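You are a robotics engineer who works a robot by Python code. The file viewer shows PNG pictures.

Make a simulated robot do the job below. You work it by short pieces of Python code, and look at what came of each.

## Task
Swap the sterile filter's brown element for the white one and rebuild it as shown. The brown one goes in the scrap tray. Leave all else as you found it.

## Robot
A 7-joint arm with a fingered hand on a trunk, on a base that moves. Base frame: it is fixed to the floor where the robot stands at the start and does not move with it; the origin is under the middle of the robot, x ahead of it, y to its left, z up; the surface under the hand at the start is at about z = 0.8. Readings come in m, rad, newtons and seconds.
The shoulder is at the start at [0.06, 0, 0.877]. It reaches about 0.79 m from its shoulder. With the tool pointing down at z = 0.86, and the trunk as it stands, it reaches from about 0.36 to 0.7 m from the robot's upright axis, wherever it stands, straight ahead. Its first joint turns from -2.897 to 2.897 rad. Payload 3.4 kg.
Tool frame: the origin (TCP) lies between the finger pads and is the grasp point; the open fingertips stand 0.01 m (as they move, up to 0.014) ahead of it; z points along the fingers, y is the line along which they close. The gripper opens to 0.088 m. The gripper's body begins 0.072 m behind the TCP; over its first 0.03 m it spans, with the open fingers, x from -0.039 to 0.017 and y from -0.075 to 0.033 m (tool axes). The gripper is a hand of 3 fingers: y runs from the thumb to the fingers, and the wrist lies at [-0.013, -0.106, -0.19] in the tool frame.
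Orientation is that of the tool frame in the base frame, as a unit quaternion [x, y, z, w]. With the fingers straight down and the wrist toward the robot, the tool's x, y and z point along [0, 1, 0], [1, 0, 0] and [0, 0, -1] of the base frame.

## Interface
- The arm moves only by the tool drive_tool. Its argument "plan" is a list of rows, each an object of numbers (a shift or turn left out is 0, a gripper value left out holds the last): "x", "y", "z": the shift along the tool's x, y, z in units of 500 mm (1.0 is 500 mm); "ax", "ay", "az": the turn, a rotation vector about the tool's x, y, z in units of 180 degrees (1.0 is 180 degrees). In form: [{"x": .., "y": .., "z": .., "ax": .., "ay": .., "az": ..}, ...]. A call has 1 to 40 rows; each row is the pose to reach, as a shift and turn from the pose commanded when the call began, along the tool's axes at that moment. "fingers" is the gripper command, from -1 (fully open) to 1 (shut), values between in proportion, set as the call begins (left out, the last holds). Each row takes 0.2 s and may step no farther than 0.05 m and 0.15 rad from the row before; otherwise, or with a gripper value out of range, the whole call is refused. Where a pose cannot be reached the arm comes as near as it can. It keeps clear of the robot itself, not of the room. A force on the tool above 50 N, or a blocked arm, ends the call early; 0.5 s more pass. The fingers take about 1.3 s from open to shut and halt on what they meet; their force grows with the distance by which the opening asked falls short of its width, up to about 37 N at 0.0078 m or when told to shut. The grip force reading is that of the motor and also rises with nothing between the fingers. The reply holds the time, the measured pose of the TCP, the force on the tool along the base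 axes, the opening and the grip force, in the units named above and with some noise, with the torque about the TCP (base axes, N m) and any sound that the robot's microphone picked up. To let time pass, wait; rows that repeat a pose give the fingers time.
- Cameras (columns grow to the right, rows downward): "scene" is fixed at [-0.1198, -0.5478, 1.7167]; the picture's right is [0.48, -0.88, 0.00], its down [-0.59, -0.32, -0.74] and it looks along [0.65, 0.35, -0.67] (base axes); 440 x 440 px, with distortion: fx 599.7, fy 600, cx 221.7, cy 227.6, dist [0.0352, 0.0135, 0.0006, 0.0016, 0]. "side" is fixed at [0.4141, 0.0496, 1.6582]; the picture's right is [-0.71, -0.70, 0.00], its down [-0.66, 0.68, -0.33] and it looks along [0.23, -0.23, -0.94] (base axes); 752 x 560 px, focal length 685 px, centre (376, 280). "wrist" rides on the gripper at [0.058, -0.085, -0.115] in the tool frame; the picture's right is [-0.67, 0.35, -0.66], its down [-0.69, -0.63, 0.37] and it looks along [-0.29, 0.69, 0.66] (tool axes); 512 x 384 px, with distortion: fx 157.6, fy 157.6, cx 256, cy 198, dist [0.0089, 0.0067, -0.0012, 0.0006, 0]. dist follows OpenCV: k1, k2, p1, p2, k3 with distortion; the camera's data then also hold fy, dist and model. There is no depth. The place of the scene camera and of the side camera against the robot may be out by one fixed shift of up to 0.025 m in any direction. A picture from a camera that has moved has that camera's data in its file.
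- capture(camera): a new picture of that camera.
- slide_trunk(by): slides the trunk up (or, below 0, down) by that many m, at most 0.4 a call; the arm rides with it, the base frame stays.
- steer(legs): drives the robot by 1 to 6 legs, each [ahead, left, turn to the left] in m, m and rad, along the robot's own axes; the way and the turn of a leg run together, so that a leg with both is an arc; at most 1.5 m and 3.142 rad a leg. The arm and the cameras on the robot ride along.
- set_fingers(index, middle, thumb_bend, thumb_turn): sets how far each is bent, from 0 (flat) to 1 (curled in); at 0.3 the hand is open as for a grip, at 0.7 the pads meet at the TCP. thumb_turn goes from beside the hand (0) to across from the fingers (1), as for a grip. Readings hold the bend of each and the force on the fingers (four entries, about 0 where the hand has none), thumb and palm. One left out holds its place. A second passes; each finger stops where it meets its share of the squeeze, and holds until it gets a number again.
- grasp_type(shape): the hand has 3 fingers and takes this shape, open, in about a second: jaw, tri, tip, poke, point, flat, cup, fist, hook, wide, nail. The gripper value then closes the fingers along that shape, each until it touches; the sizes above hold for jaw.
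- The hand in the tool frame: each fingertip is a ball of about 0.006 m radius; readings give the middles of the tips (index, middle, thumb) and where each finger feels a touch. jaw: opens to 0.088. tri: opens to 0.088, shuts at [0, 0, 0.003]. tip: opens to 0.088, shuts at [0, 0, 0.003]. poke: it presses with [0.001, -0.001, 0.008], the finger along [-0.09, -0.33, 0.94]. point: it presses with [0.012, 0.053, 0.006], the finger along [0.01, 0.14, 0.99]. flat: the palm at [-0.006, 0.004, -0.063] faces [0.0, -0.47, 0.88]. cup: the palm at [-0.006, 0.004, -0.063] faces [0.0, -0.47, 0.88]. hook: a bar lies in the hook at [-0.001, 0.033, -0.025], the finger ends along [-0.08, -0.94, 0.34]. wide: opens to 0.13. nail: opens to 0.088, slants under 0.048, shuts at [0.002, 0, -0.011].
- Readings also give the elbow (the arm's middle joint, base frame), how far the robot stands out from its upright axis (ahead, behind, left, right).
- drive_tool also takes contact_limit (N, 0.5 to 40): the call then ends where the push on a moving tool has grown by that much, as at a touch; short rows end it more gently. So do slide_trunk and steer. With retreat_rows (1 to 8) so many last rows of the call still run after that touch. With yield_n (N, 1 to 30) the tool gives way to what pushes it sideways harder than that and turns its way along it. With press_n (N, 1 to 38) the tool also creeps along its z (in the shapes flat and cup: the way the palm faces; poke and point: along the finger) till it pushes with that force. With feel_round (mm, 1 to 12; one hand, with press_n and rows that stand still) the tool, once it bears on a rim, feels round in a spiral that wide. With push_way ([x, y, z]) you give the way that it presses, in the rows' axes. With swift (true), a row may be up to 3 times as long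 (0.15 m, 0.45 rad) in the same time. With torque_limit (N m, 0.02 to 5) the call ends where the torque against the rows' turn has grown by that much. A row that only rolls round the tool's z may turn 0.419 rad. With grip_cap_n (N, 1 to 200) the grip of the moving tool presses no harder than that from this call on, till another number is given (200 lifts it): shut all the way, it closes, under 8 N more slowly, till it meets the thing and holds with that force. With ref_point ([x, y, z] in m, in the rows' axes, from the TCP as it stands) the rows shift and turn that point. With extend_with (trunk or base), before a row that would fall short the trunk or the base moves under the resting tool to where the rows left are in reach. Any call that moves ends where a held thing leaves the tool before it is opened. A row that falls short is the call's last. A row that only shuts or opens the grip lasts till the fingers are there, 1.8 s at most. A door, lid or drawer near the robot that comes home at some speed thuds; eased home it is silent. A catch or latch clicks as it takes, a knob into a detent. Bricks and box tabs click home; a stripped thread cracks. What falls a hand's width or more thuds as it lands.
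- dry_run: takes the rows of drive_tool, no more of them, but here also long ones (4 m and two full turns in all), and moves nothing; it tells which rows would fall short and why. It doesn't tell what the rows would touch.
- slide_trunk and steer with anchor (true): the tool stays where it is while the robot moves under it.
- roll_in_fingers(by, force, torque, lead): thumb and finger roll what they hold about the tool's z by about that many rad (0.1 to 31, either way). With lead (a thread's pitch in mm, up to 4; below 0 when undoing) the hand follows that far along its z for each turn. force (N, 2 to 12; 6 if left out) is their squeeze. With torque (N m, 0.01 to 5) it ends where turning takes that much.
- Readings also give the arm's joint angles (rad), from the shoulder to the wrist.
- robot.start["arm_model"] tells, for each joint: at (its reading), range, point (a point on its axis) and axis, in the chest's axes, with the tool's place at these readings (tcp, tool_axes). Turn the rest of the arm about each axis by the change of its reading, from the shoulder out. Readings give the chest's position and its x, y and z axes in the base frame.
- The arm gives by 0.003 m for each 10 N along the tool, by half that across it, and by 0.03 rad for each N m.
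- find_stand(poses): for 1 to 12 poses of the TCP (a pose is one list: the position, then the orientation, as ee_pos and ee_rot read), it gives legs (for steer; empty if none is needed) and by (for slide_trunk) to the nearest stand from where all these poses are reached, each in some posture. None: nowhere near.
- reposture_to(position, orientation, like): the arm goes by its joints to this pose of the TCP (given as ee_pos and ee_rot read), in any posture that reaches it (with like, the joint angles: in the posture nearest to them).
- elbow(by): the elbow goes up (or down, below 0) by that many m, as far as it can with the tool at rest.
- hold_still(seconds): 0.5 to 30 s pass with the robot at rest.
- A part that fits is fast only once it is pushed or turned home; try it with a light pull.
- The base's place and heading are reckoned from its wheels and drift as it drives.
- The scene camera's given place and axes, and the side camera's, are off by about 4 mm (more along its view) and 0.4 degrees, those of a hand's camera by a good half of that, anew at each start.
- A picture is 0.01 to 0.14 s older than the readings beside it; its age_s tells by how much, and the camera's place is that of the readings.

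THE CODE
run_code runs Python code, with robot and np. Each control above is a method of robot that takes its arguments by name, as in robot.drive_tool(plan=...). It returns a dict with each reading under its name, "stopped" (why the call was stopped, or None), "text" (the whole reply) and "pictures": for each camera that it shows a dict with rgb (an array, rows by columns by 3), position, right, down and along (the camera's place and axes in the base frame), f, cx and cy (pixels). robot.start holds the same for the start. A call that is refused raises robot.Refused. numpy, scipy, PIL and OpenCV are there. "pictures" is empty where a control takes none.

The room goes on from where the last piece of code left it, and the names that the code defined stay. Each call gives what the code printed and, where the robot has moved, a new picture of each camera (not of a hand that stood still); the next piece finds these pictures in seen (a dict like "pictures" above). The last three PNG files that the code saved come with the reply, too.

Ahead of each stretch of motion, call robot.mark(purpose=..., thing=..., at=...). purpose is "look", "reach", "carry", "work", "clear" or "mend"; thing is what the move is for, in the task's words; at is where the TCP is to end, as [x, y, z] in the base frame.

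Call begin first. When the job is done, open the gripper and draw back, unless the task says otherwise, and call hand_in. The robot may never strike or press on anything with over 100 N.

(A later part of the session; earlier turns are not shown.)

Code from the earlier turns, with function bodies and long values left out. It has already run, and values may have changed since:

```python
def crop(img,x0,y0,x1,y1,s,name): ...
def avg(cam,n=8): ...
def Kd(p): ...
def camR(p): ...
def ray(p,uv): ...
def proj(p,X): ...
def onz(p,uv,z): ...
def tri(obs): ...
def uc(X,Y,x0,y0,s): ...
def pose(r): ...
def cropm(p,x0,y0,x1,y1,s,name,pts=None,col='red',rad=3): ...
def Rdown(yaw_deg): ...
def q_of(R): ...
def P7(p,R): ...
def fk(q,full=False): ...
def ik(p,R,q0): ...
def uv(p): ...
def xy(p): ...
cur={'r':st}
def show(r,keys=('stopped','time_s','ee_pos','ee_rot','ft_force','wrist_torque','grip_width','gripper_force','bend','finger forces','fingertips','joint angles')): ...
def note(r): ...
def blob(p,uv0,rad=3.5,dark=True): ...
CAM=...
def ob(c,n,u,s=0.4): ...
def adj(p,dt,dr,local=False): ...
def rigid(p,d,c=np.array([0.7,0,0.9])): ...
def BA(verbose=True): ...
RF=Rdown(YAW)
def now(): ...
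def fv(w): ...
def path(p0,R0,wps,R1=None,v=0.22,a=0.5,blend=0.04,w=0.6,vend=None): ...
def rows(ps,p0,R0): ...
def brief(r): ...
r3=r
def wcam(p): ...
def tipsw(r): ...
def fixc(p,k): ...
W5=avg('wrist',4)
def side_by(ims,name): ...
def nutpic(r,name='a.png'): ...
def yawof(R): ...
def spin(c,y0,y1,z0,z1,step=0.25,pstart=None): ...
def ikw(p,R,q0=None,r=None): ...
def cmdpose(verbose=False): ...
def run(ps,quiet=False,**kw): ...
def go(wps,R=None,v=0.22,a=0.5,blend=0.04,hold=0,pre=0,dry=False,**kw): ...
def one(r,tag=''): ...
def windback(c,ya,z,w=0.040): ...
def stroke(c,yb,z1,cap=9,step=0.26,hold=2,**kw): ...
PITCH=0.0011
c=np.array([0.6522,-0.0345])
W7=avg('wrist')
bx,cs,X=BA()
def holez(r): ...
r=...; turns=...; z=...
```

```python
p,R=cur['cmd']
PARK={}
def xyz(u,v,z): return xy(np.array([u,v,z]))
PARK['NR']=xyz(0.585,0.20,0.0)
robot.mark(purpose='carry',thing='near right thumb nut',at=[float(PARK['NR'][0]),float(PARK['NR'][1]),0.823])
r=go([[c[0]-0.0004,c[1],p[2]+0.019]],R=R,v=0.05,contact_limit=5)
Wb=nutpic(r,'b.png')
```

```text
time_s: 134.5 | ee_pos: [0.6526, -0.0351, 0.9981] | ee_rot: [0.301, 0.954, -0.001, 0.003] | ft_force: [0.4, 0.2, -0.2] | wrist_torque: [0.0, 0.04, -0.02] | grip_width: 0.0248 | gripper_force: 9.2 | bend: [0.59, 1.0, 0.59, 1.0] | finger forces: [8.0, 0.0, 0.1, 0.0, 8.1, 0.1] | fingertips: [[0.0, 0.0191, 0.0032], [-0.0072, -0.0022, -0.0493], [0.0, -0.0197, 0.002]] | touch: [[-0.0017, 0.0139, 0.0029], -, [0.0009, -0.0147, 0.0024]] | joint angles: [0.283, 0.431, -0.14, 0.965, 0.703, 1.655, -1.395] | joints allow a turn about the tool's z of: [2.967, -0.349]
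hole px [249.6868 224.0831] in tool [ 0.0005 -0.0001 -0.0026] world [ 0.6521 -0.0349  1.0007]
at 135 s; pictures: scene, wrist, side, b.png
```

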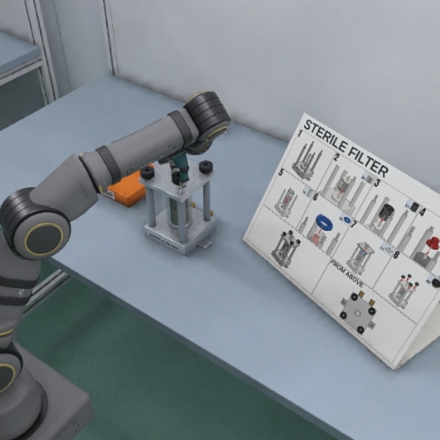

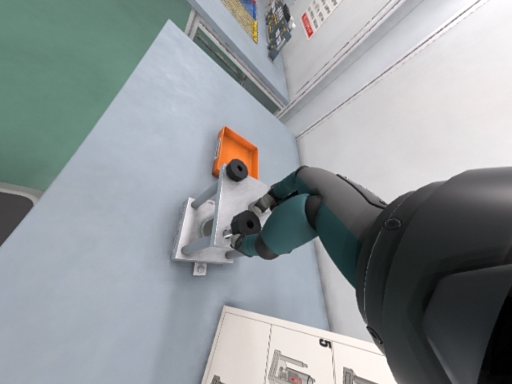

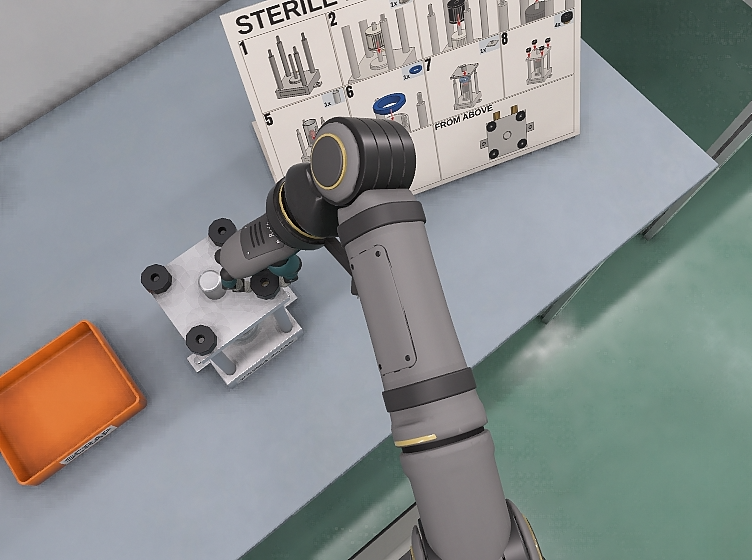

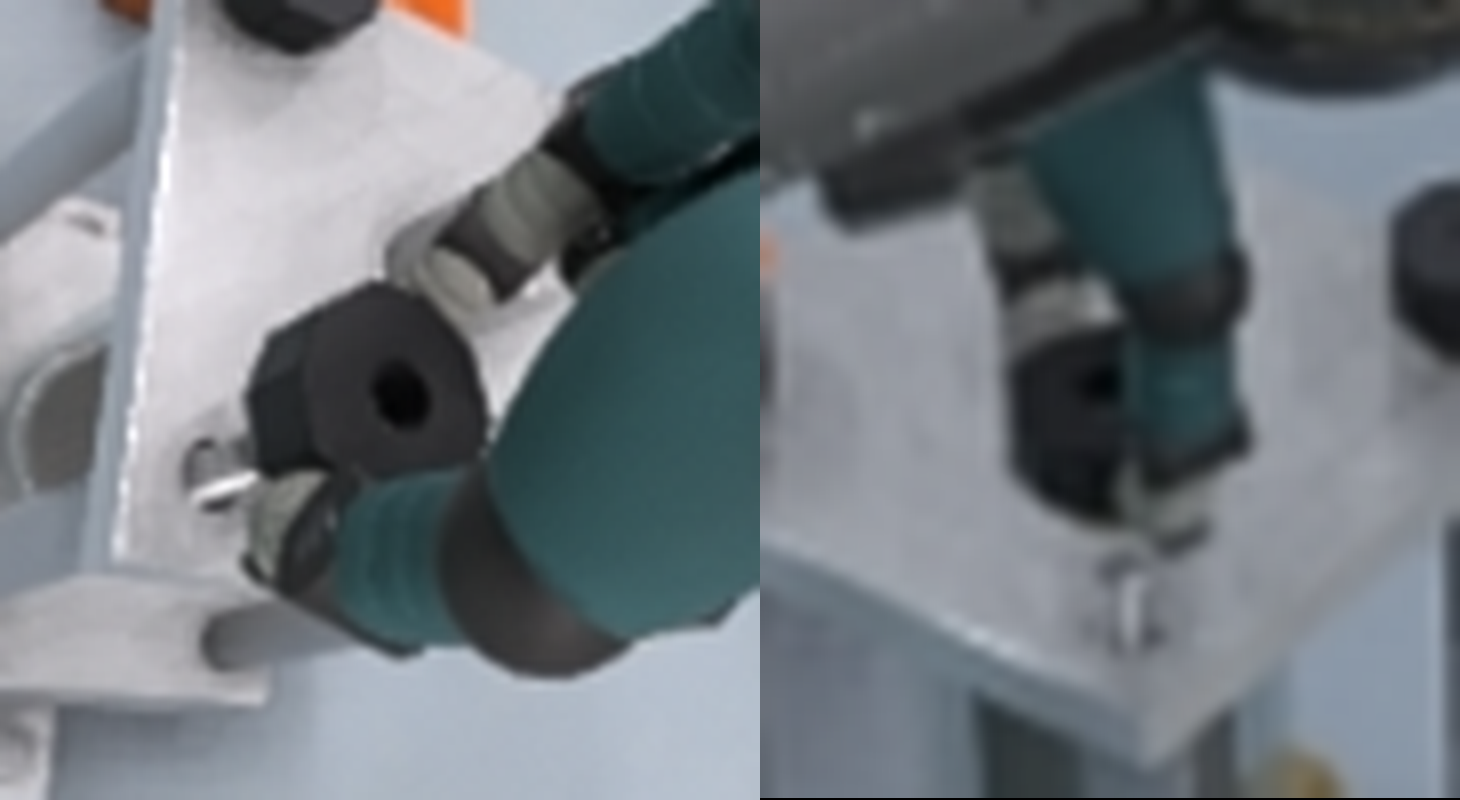

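```python
def ikh(p,R,dz,q0):
    r=cur['r']; Cc=np.array(r['chest position'])+[0,0,dz]; Ca=np.array(r['chest axes']).T
    return ik(Ca.T@(np.array(p)-Cc),Ca.T@R,np.array(q0))
qn=r3['joint angles']
for dz in (0,0.06,0.12,0.16):
    print('dz',dz)
    for k in('FL','FR'):
        print('  ',k,[(yw,round(ikh([X[k][0],X[k][1],0.982],Rdown(yw),dz,qn)[0][3],2)) for yw in(-90,-80,-70,-60,20,30,40,50)])
    for t in [(0.585,0.19,0.823),(0.585,0.235,0.823),(0.585,0.28,0.823),(0.585,0.325,0.823),(0.693,0.086,0.85),(0.693,0.086,1.08),(0.6,-0.08,0.83),(0.58,0.05,0.82)]:
        q,e,er=ikh(xyz(*t),RF,dz,qn); print('   ',t,q.round(2),round(e,4))
```

```text
dz 0
   FL [(-90, np.float64(0.24)), (-80, np.float64(0.24)), (-70, np.float64(0.54)), (-60, np.float64(0.78)), (20, np.float64(1.01)), (30, np.float64(0.9)), (40, np.float64(0.74)), (50, np.float64(0.45))]
   FR [(-90, np.float64(0.24)), (-80, np.float64(0.44)), (-70, np.float64(0.73)), (-60, np.float64(0.89)), (20, np.float64(0.89)), (30, np.float64(0.73)), (40, np.float64(0.43)), (50, np.float64(0.24))]
    (0.585, 0.19, 0.823) [-0.12 -0.13  0.13  2.23 -0.33  0.44  0.51] 0.0
    (0.585, 0.235, 0.823) [-0.26 -0.08  0.14  2.17 -0.49  0.5   0.77] 0.0
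    (0.585, 0.28, 0.823) [-0.44 -0.    0.09  2.09 -0.61  0.57  0.97] 0.0
    (0.585, 0.325, 0.823) [-0.63  0.09  0.02  1.98 -0.66  0.64  1.1 ] 0.0
    (0.693, 0.086, 0.85) [-0.13  0.2  -0.23  1.76  0.19  0.55 -0.21] 0.0
    (0.693, 0.086, 1.08) [-0.08  0.33 -0.26  0.82  0.17  1.35 -0.12] 0.0
    (0.6, -0.08, 0.83) [ 0.22  0.1  -0.39  1.95  0.67  0.65 -1.05] 0.0
    (0.58, 0.05, 0.82) [-0.09 -0.16 -0.31  2.26  0.23  0.42 -0.41] 0.0
dz 0.06
   FL [(-90, np.float64(0.42)), (-80, np.float64(0.76)), (-70, np.float64(0.95)), (-60, np.float64(1.09)), (20, np.float64(1.26)), (30, np.float64(1.17)), (40, np.float64(1.06)), (50, np.float64(0.91))]
   FR [(-90, np.float64(0.7)), (-80, np.float64(0.91)), (-70, np.float64(1.05)), (-60, np.float64(1.17)), (20, np.float64(1.16)), (30, np.float64(1.05)), (40, np.float64(0.9)), (50, np.float64(0.7))]
    (0.585, 0.19, 0.823) [-0.29 -0.   -0.03  2.31 -0.66  0.26  0.85] 0.0
    (0.585, 0.235, 0.823) [-0.48  0.05 -0.08  2.25 -0.8   0.33  1.1 ] 0.0
    (0.585, 0.28, 0.823) [-0.67  0.12 -0.14  2.17 -0.83  0.41  1.23] 0.0
    (0.585, 0.325, 0.823) [-0.86  0.2  -0.23  2.06 -0.78  0.47  1.28] 0.0
    (0.693, 0.086, 0.85) [-0.09  0.28 -0.19  1.86  0.27  0.37 -0.3 ] 0.0
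    (0.693, 0.086, 1.08) [-0.13  0.2  -0.26  1.21  0.13  1.1  -0.13] 0.0
    (0.6, -0.08, 0.83) [ 0.35  0.21 -0.26  2.03  0.89  0.52 -1.3 ] 0.0
    (0.58, 0.05, 0.82) [-0.09 -0.02 -0.33  2.34  0.63  0.23 -0.82] 0.0
dz 0.12
   FL [(-90, np.float64(0.83)), (-80, np.float64(1.01)), (-70, np.float64(1.16)), (-60, np.float64(1.27)), (20, np.float64(1.43)), (30, np.float64(1.35)), (40, np.float64(1.25)), (50, np.float64(1.13))]
   FR [(-90, np.float64(0.97)), (-80, np.float64(1.12)), (-70, np.float64(1.24)), (-60, np.float64(1.34)), (20, np.float64(1.34)), (30, np.float64(1.24)), (40, np.float64(1.12)), (50, np.float64(0.97))]
    (0.585, 0.19, 0.823) [-0.21  0.17  0.05  2.35 -1.64  0.16  1.85] 0.0001
    (0.585, 0.235, 0.823) [-1.32  0.36 -0.97  2.29  0.36  0.05  0.13] 0.0
    (0.585, 0.28, 0.823) [-1.46  0.48 -1.    2.21  0.33  0.12  0.31] 0.0
    (0.585, 0.325, 0.823) [-1.53  0.58 -0.99  2.1   0.28  0.2   0.49] 0.0
    (0.693, 0.086, 0.85) [ 0.04  0.4  -0.04  1.91  0.32  0.2  -0.37] 0.0
    (0.693, 0.086, 1.08) [-0.14  0.16 -0.25  1.46  0.12  0.89 -0.14] 0.0
    (0.6, -0.08, 0.83) [ 0.49  0.34 -0.12  2.08  1.19  0.41 -1.63] 0.0
    (0.58, 0.05, 0.82) [-0.25  0.18 -0.5   2.38  1.75  0.22 -1.9 ] 0.0001
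dz 0.16
   FL [(-90, np.float64(0.95)), (-80, np.float64(1.11)), (-70, np.float64(1.25)), (-60, np.float64(1.36)), (20, np.float64(1.51)), (30, np.float64(1.43)), (40, np.float64(1.34)), (50, np.float64(1.22))]
   FR [(-90, np.float64(1.08)), (-80, np.float64(1.22)), (-70, np.float64(1.33)), (-60, np.float64(1.43)), (20, np.float64(1.42)), (30, np.float64(1.33)), (40, np.float64(1.21)), (50, np.float64(1.07))]
    (0.585, 0.19, 0.823) [-0.57  0.33 -0.31  2.35  0.51 -0.16 -0.23] 0.0
    (0.585, 0.235, 0.823) [-0.97  0.42 -0.59  2.29  0.63 -0.1  -0.16] 0.0
    (0.585, 0.28, 0.823) [-0.34  0.41  0.21  2.2  -1.71  0.38  2.11] 0.0
    (0.585, 0.325, 0.823) [-1.43  0.67 -0.87  2.1   0.47  0.1   0.35] 0.0
    (0.693, 0.086, 0.85) [ 0.14  0.49  0.07  1.92  0.25  0.09 -0.33] 0.0
    (0.693, 0.086, 1.08) [-0.14  0.16 -0.24  1.59  0.13  0.76 -0.16] 0.0
    (0.6, -0.08, 0.83) [ 0.34  0.47 -0.27  2.08  1.52  0.44 -1.93] 0.0
    (0.58, 0.05, 0.82) [-0.74  0.55 -1.01  2.38  2.06  0.55 -1.99] 0.0
at 135 s; pictures: none, as the robot has not moved
```

```python
UP=0.575
PARK={'NR':xyz(UP,0.19,0),'FL':xyz(UP,0.235,0),'NL':xyz(UP,0.28,0),'FR':xyz(UP,0.325,0)}
def at(p,z): return np.array([p[0],p[1],z])
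def L(p): return [float(round(a,4)) for a in p]
robot.mark(purpose='carry',thing='near right thumb nut',at=L(at(PARK['NR'],0.823)))
r=go([xyz(UP,0.07,1.005),at(PARK['NR'],0.90),at(PARK['NR'],0.831)],blend=0.06)
r=go([at(PARK['NR'],0.816)],v=0.015,contact_limit=2)
print(cur['cmd'][0])
Wb=nutpic(r,'b.png')
```

```text
time_s: 137.6 | ee_pos: [0.5945, 0.1174, 0.8315] | ee_rot: [0.746, 0.666, 0.003, 0.001] | ft_force: [0.3, 0.3, -0.2] | wrist_torque: [0.02, 0.04, -0.01] | grip_width: 0.0248 | gripper_force: 8.9 | bend: [0.59, 1.0, 0.59, 1.0] | finger forces: [8.1, 0.0, 0.0, 0.1, 8.1, 0.0] | fingertips: [[0.0, 0.0191, 0.0032], [-0.0072, -0.0022, -0.0493], [0.0, -0.0197, 0.002]] | touch: [[-0.001, 0.0144, 0.0025], -, [0.0001, -0.0149, 0.0018]] | joint angles: [0.319, -0.209, 0.538, 2.25, -0.087, 0.438, 0.307] | joints allow a turn about the tool's z of: [2.443, 0.0]
time_s: 139.3 | ee_pos: [0.5957, 0.1184, 0.8156] | ee_rot: [0.747, 0.665, 0.002, 0.001] | ft_force: [0.4, -0.3, 0.3] | wrist_torque: [0.0, -0.01, -0.01] | grip_width: 0.0248 | gripper_force: 9.0 | bend: [0.59, 1.0, 0.59, 1.0] | finger forces: [8.1, 0.0, 0.1, 0.0, 8.1, 0.0] | fingertips: [[-0.0003, 0.0177, 0.0031], [-0.0072, -0.0022, -0.0493], [0.0, -0.0197, 0.002]] | touch: [[-0.0015, 0.0139, 0.004], -, [0.001, -0.015, 0.002]] | joint angles: [0.342, -0.18, 0.569, 2.278, -0.134, 0.386, 0.356] | joints allow a turn about the tool's z of: [3.142, 0.0]
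[0.5939 0.1185 0.816 ]
hole px [249.7789 224.0467] in tool [-0.0005 -0.0009 -0.0027] world [0.5948 0.118  0.8183]
at 139 s; pictures: scene, wrist, side, b.png
```

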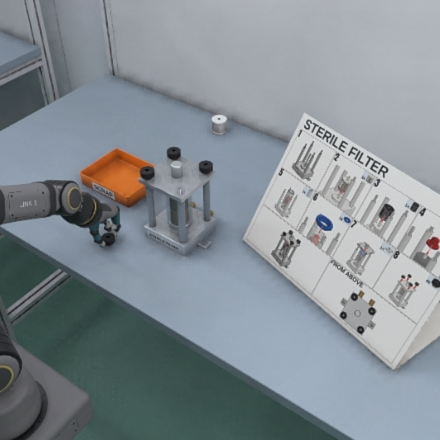

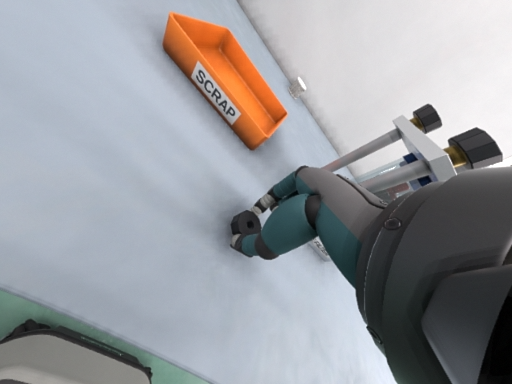

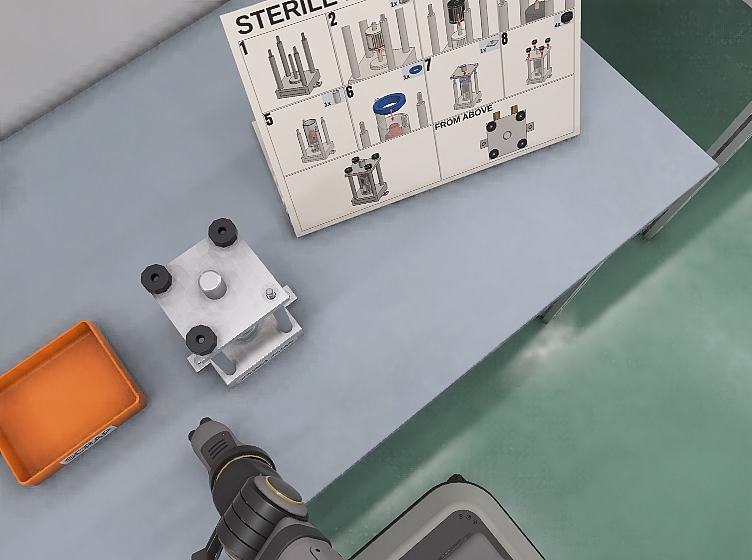

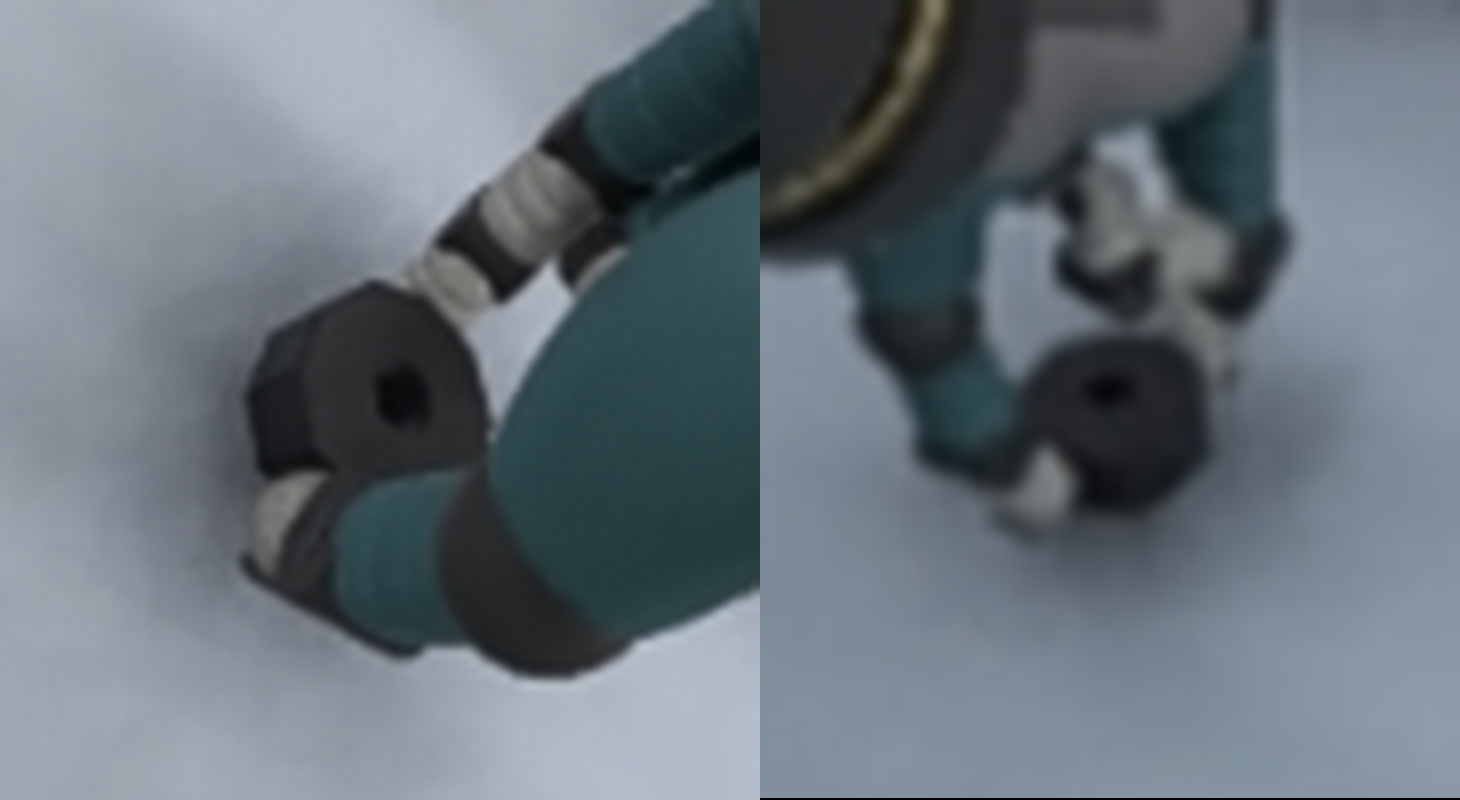

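```python
W8=avg('wrist'); r8=cur['r']; S8=avg('side',6); C8=avg('scene',6)
cropm(wcam(W8),280,70,512,270,6,'a.png',list(X.values()))
p,R=pose(r8)
side_by([cropm(fixc(C8,'C'),85,215,135,265,13,None,list(tipsw(r8))+[p+R@[0,0,-0.0027]]),cropm(fixc(S8,'S'),175,400,235,460,11,None,list(tipsw(r8))+[p+R@[0,0,-0.0027]])],'b.png')
cropm(fixc(S8,'S'),245,268,305,318,18,'c.png',[X['NR'],at(X['NR'],0.958),at(X['NR'],0.974)])
```

```text
at 139 s; pictures: a.png, b.png, c.png
```

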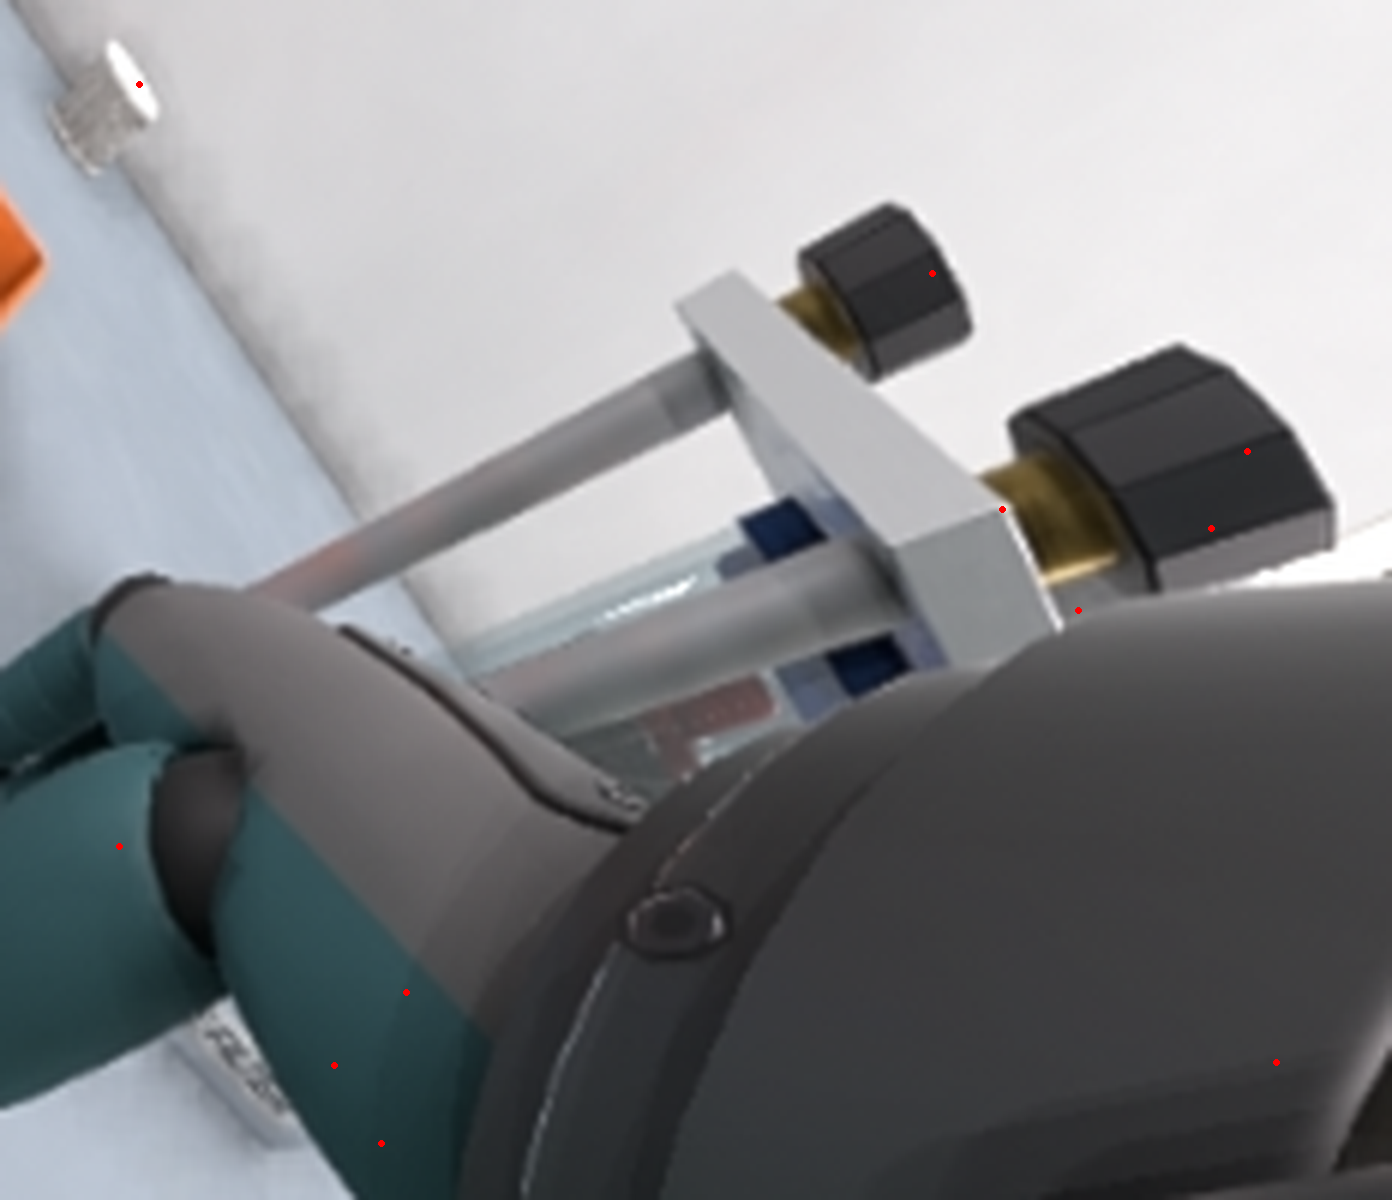

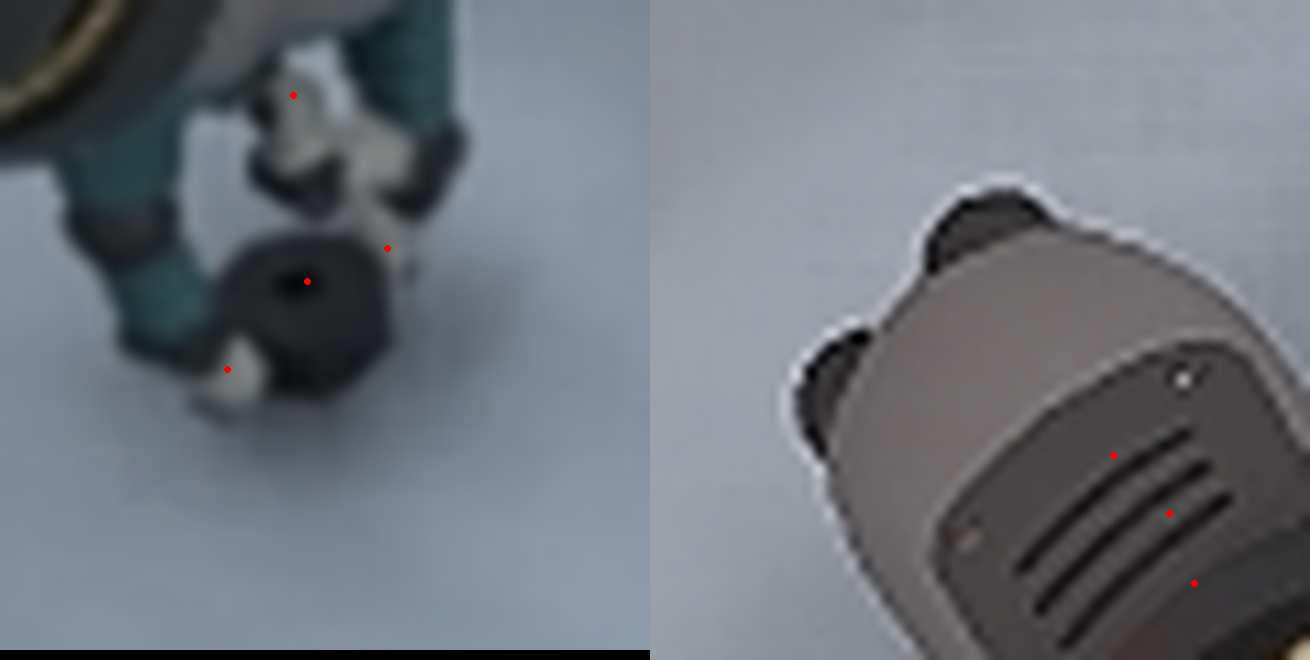

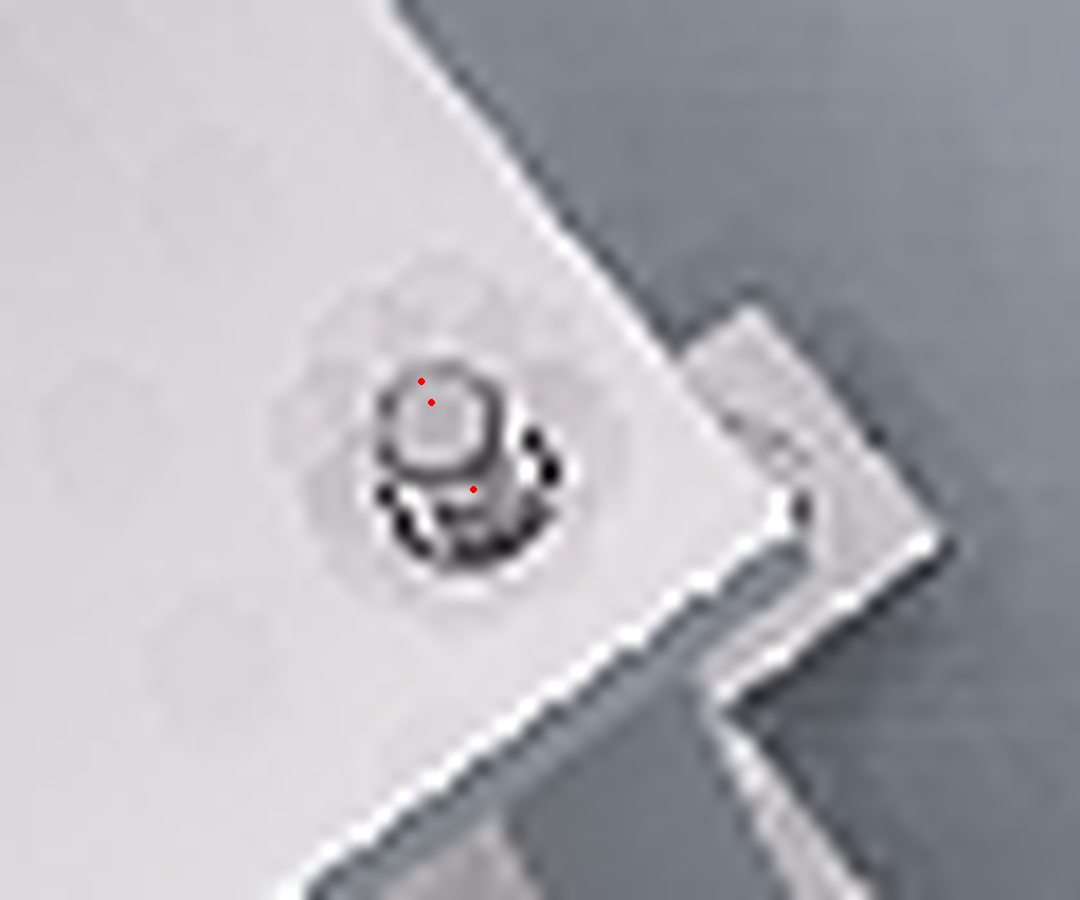

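```python
r=go([at(PARK['NR'],0.808)],v=0.008,contact_limit=2)
print(cur['cmd'][0])
Wb=nutpic(r,'b.png')
```

```text
time_s: 140.6 | ee_pos: [0.5955, 0.1185, 0.8151] | ee_rot: [0.747, 0.665, 0.002, 0.001] | ft_force: [1.0, 0.0, 0.5] | wrist_torque: [-0.01, 0.0, 0.04] | grip_width: 0.0246 | gripper_force: 9.6 | bend: [0.59, 1.0, 0.59, 1.0] | finger forces: [8.5, 0.0, 0.1, 0.0, 8.4, 0.0] | fingertips: [[-0.0003, 0.0176, 0.0028], [-0.0072, -0.0022, -0.0493], [0.0, -0.0197, 0.002]] | touch: [[-0.001, 0.0136, 0.0026], -, [0.0013, -0.0152, 0.0022]] | joint angles: [0.34, -0.18, 0.569, 2.278, -0.136, 0.384, 0.358] | joints allow a turn about the tool's z of: [3.142, 0.0] | stopped in row 4: the force on the tool changed by as much as was asked; the commanded pose now lies on the row's line, as far along as the tool got
[0.5944 0.1182 0.815 ]
hole px [250.1044 223.9675] in tool [-0.0006 -0.0009 -0.0034] world [0.5945 0.118  0.8185]
at 141 s; pictures: scene, wrist, side, b.png
```

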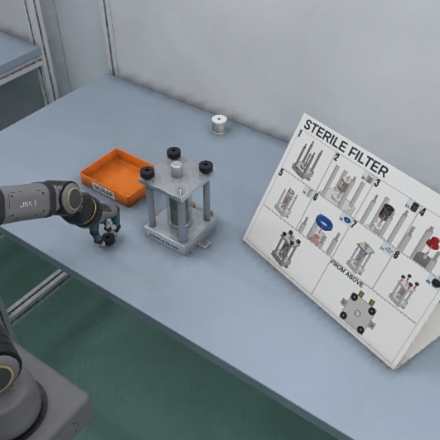

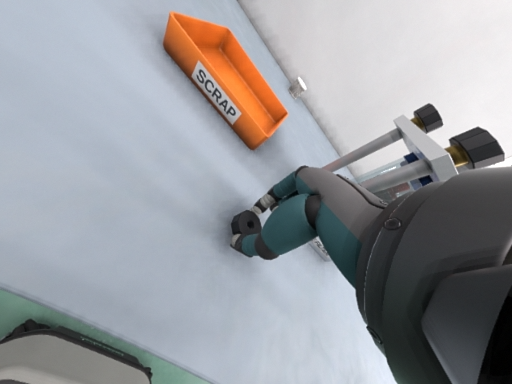

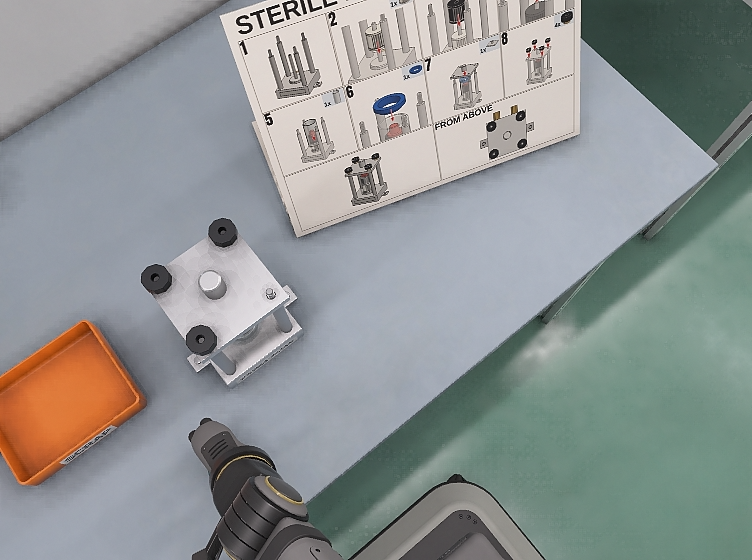

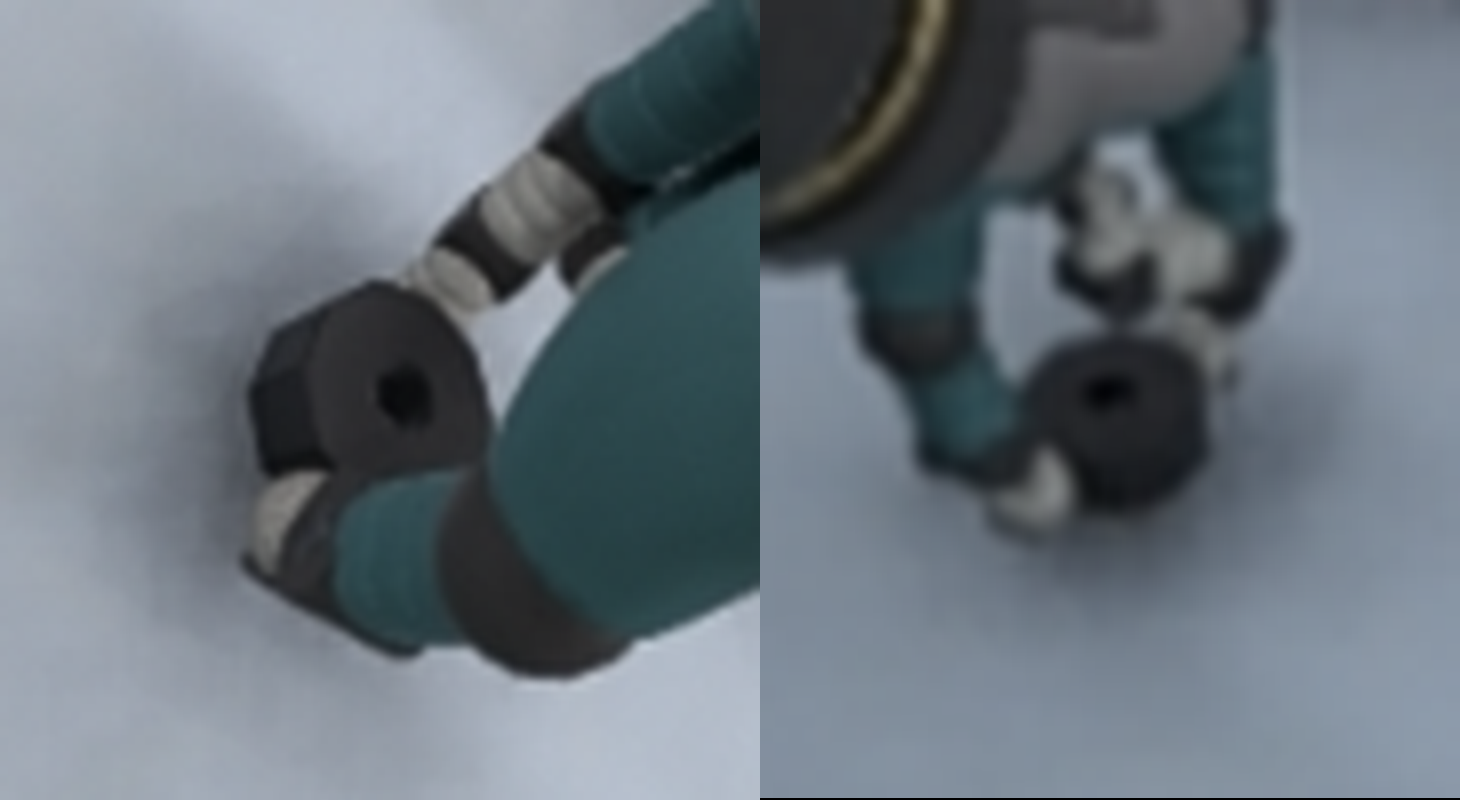

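```python
PARKED={'NR':cur['cmd'][0].copy()}
ST={k:X[k][:2]+[0.0004,0.0004] for k in('NR','NL','FL','FR')}
robot.mark(purpose='clear',thing='near right thumb nut',at=L(at(PARK['NR'],0.865)))
r=run([cur['cmd']],fingers=fv(0.042))
r=note(robot.slide_trunk(by=0.05)); brief(r); cmdpose(True)
robot.mark(purpose='reach',thing='far left thumb nut',at=L(at(ST['FL'],0.9745)))
wp=[xyz(0.585,0.185,1.012),at(ST['FL'],1.012),at(ST['FL'],0.992)]
go(wp,R=Rdown(-75),blend=[0.05,0.018],dry=True)
r=go(wp,R=Rdown(-75),blend=[0.05,0.018])
W9=avg('wrist',3)
cropm(wcam(W9),100,100,330,330,5,'a.png',[X['FL'],X['FR'],X['K']]+list(tipsw(r)))
```

```text
time_s: 142.0 | ee_pos: [0.5943, 0.1195, 0.8145] | ee_rot: [0.747, 0.665, 0.002, 0.001] | ft_force: [1.4, 0.1, 0.0] | mean force: [0.23, 0.03, 0.39] | wrist_torque: [-0.02, 0.01, 0.02] | grip_width: 0.0411 | gripper_force: 0.0 | bend: [0.51, 0.94, 0.5, 1.0] | finger forces: [0.0, 0.1, 0.0, 0.1, 0.1, 0.0] | fingertips: [[0.0005, 0.027, 0.003], [-0.0076, -0.0026, -0.0401], [0.0, -0.027, 0.0015]] | joint angles: [0.34, -0.182, 0.571, 2.279, -0.136, 0.384, 0.361] | joints allow a turn about the tool's z of: [3.142, 0.0]
time_s: 143.2 | ee_pos: [0.5939, 0.1179, 0.8631] | ee_rot: [0.747, 0.665, 0.002, 0.001] | ft_force: [0.3, 0.0, 1.1] | wrist_torque: [-0.01, 0.01, -0.02] | grip_width: 0.0412 | gripper_force: 0.1 | bend: [0.51, 0.93, 0.5, 1.0] | finger forces: [0.1, 0.0, 0.0, 0.1, 0.0, 0.0] | fingertips: [[0.0005, 0.027, 0.003], [-0.0073, -0.004, -0.0403], [0.0, -0.027, 0.0015]] | joint angles: [0.34, -0.18, 0.567, 2.283, -0.136, 0.38, 0.36]
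cmd [0.5938 0.1184 0.8644] yaw -6.800339260084633 z [ 0.0002 -0.0002 -1.    ] rms 0.000366549220690614
14 every row is in reach
fingertips at the last pose, as now bent (base frame): [[0.752, 0.012, 0.989], [0.737, 0.04, 1.032], [0.738, 0.064, 0.99]]
time_s: 146.4 | ee_pos: [0.7437, 0.0387, 0.9937] | ee_rot: [0.992, 0.13, 0.001, -0.001] | ft_force: [-0.1, -0.3, -0.1] | wrist_torque: [0.0, -0.01, 0.01] | grip_width: 0.0413 | gripper_force: 0.3 | bend: [0.51, 0.93, 0.5, 1.0] | finger forces: [0.0, 0.0, 0.1, 0.0, 0.1, 0.1] | fingertips: [[0.0005, 0.027, 0.003], [-0.0073, -0.004, -0.0403], [0.0, -0.027, 0.0015]] | joint angles: [0.045, 0.766, 0.702, 0.73, -1.126, 1.735, 1.482] | joints allow a turn about the tool's z of: [0.175, -2.269]
at 146 s; pictures: scene, wrist, side, a.png
```

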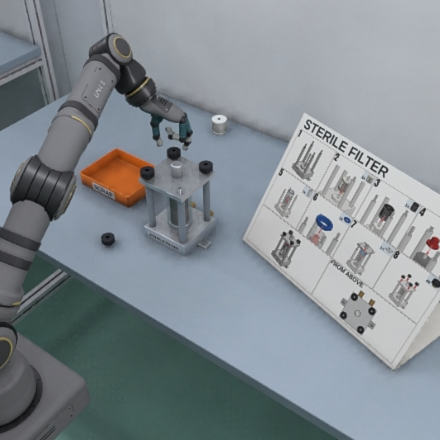

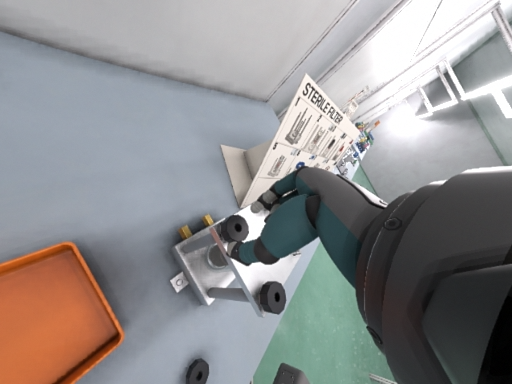

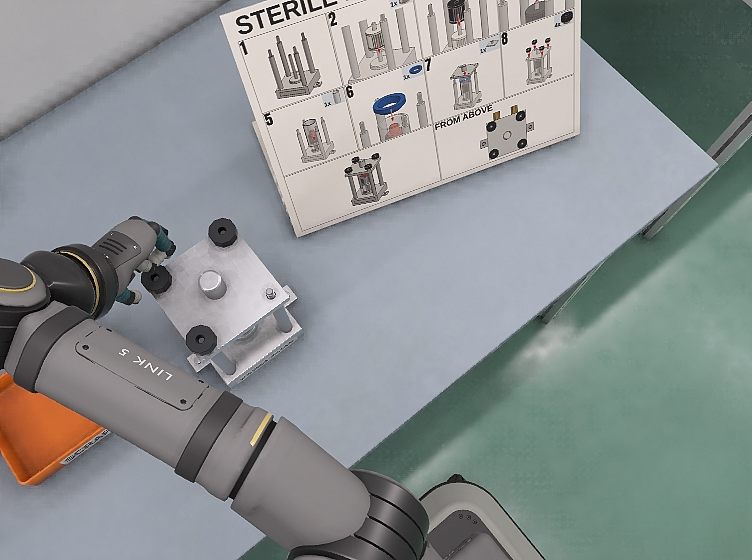

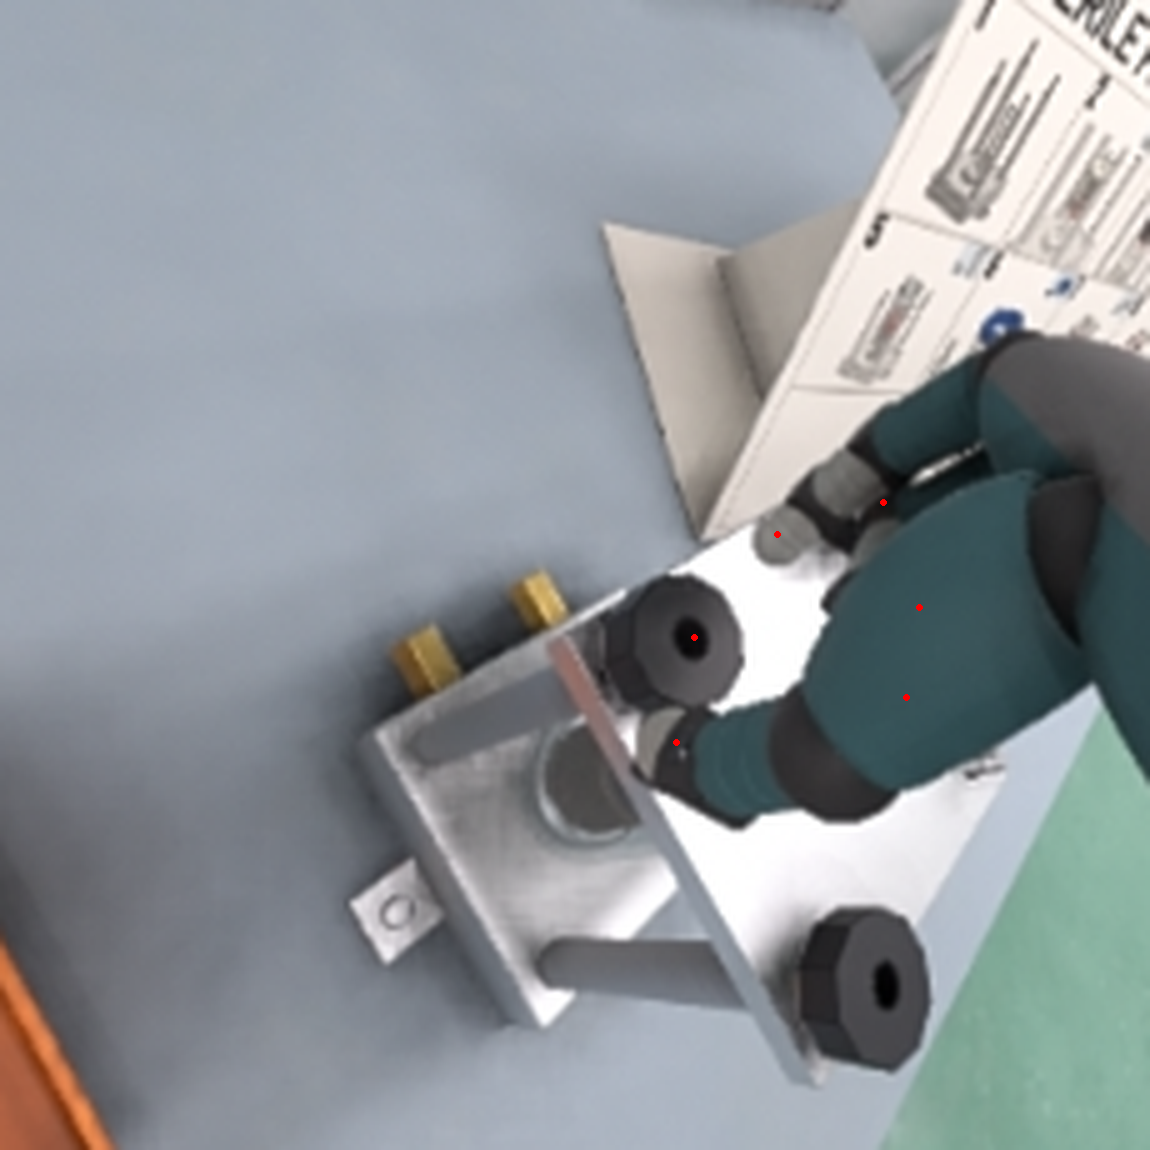

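```python
def undo(k,name,ya,yb,z0=0.9742,maxs=14,first_down=True):
    c=ST[k].copy(); z=z0; turns=0; d=(yb-ya)/360
    if first_down: r=go([at(c,z)],R=Rdown(ya),v=0.08,quiet=True); one(r,'down')
    robot.mark(purpose='work',thing=name,at=L(at(c,z+0.004)))
    for i in range(maxs):
        if i:
            r=windback(c,ya,z)
            if r['stopped']: one(r,'back'); return False,c,z,turns
        h=holez(cur['r'])
        z+=PITCH*d; turns+=d
        r=stroke(c,yb,z+0.0015); print('top',h,'turns %.2f'%turns,end=' '); one(r)
        F=np.array(r['mean force'])
        if r['stopped'] or np.linalg.norm(F)>11: return False,c,z,turns
        if F[2]>-0.8: return True,c,z,turns
        c=c+np.clip(F[:2],-4,4)*0.00008
    return False,c,z,turns
ok,c,z,turns=undo('FL','far left thumb nut',-75,45); print(ok,c,z,turns)
Wb=nutpic(cur['r'],'b.png')
```

```text
down t 147.2 p [0.7454 0.0386 0.976 ] yaw -75.1 F [0.2, 0.2, 0.3] Tz -0.01 w 0.0413 ff [0.1, 0.0, 0.0, 0.0, 0.0, 0.1] touch None  
top [0.7457 0.0389 0.9796] turns 0.33  t 150.8 p [0.747  0.0373 0.9762] yaw 45.1 F [2.87, -1.78, -1.71] Tz 0.0 w 0.0238 ff [8.9, 0.0, 0.1, 0.0, 7.2, 0.1] touch [[-0.0003, 0.0151, 0.0032], None, [-0.0009, -0.0137, 0.0023]]  
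top [0.7457 0.0383 0.9773] turns 0.67  t 157.7 p [0.7456 0.0361 0.9755] yaw 44.7 F [1.05, -0.55, -1.82] Tz -0.04 w 0.0249 ff [7.4, 0.0, 0.1, 0.1, 6.2, 0.1] touch [[0.0002, 0.0149, 0.0031], None, [0.0005, -0.0134, 0.002]]  
top [0.7451 0.0374 0.9765] turns 1.00  t 164.8 p [0.7456 0.0362 0.9757] yaw 45.1 F [1.08, -2.23, -2.5] Tz 0.0 w 0.0247 ff [7.5, 0.0, 0.1, 0.1, 7.6, 0.1] touch [[0.0005, 0.0148, 0.0033], None, [0.0009, -0.0135, 0.0017]]  
top [0.7451 0.0373 0.9776] turns 1.33  t 172.2 p [0.7488 0.036  0.976 ] yaw 45.0 F [3.07, -2.88, -4.27] Tz -0.01 w 0.023 ff [9.3, 0.0, 0.0, 0.1, 7.7, 0.0] touch [[0.0012, 0.0146, 0.0025], None, [0.0014, -0.0136, 0.0016]]  
top [0.7439 0.0368 0.9766] turns 1.67  t 179.8 p [0.7466 0.0374 0.9771] yaw 45.0 F [1.7, -0.82, -2.19] Tz -0.04 w 0.0242 ff [8.2, 0.0, 0.0, 0.0, 7.0, 0.0] touch [[0.0005, 0.0147, 0.0023], None, [-0.0002, -0.0139, 0.0016]]  
top [0.7448 0.0385 0.9801] turns 2.00  t 187.0 p [0.7458 0.0359 0.9777] yaw 45.1 F [2.92, -0.16, -1.72] Tz -0.03 w 0.0212 ff [9.3, 0.1, 0.1, 0.1, 7.2, 0.0] touch [[-0.001, 0.0135, 0.0044], None, [0.0008, -0.0137, 0.0016]]  
top [0.7459 0.0388 0.9812] turns 2.33  t 194.1 p [0.7465 0.0367 0.9778] yaw 44.9 F [-0.78, 0.98, -2.17] Tz -0.04 w 0.0251 ff [7.9, 0.1, 0.0, 0.0, 7.0, 0.0] touch [[-0.0013, 0.0147, 0.0027], None, [-0.0011, -0.0142, 0.0023]]  
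top [0.7444 0.0379 0.9795] turns 2.67  t 201.2 p [0.7456 0.0365 0.9787] yaw 45.0 F [0.69, 0.96, -0.13] Tz -0.01 w 0.0243 ff [4.3, 0.1, 0.0, 0.1, 2.8, 0.1] touch [[0.0, 0.0151, 0.0048], None, [0.0015, -0.0137, 0.0018]]  
True [0.7458 0.0374] 0.977133333333333 2.6666666666666665
hole px [248.835  224.1097] in tool [ 0.0009  0.0001 -0.0017] world [0.745  0.0372 0.9804]
at 201 s; pictures: scene, wrist, side, b.png
```

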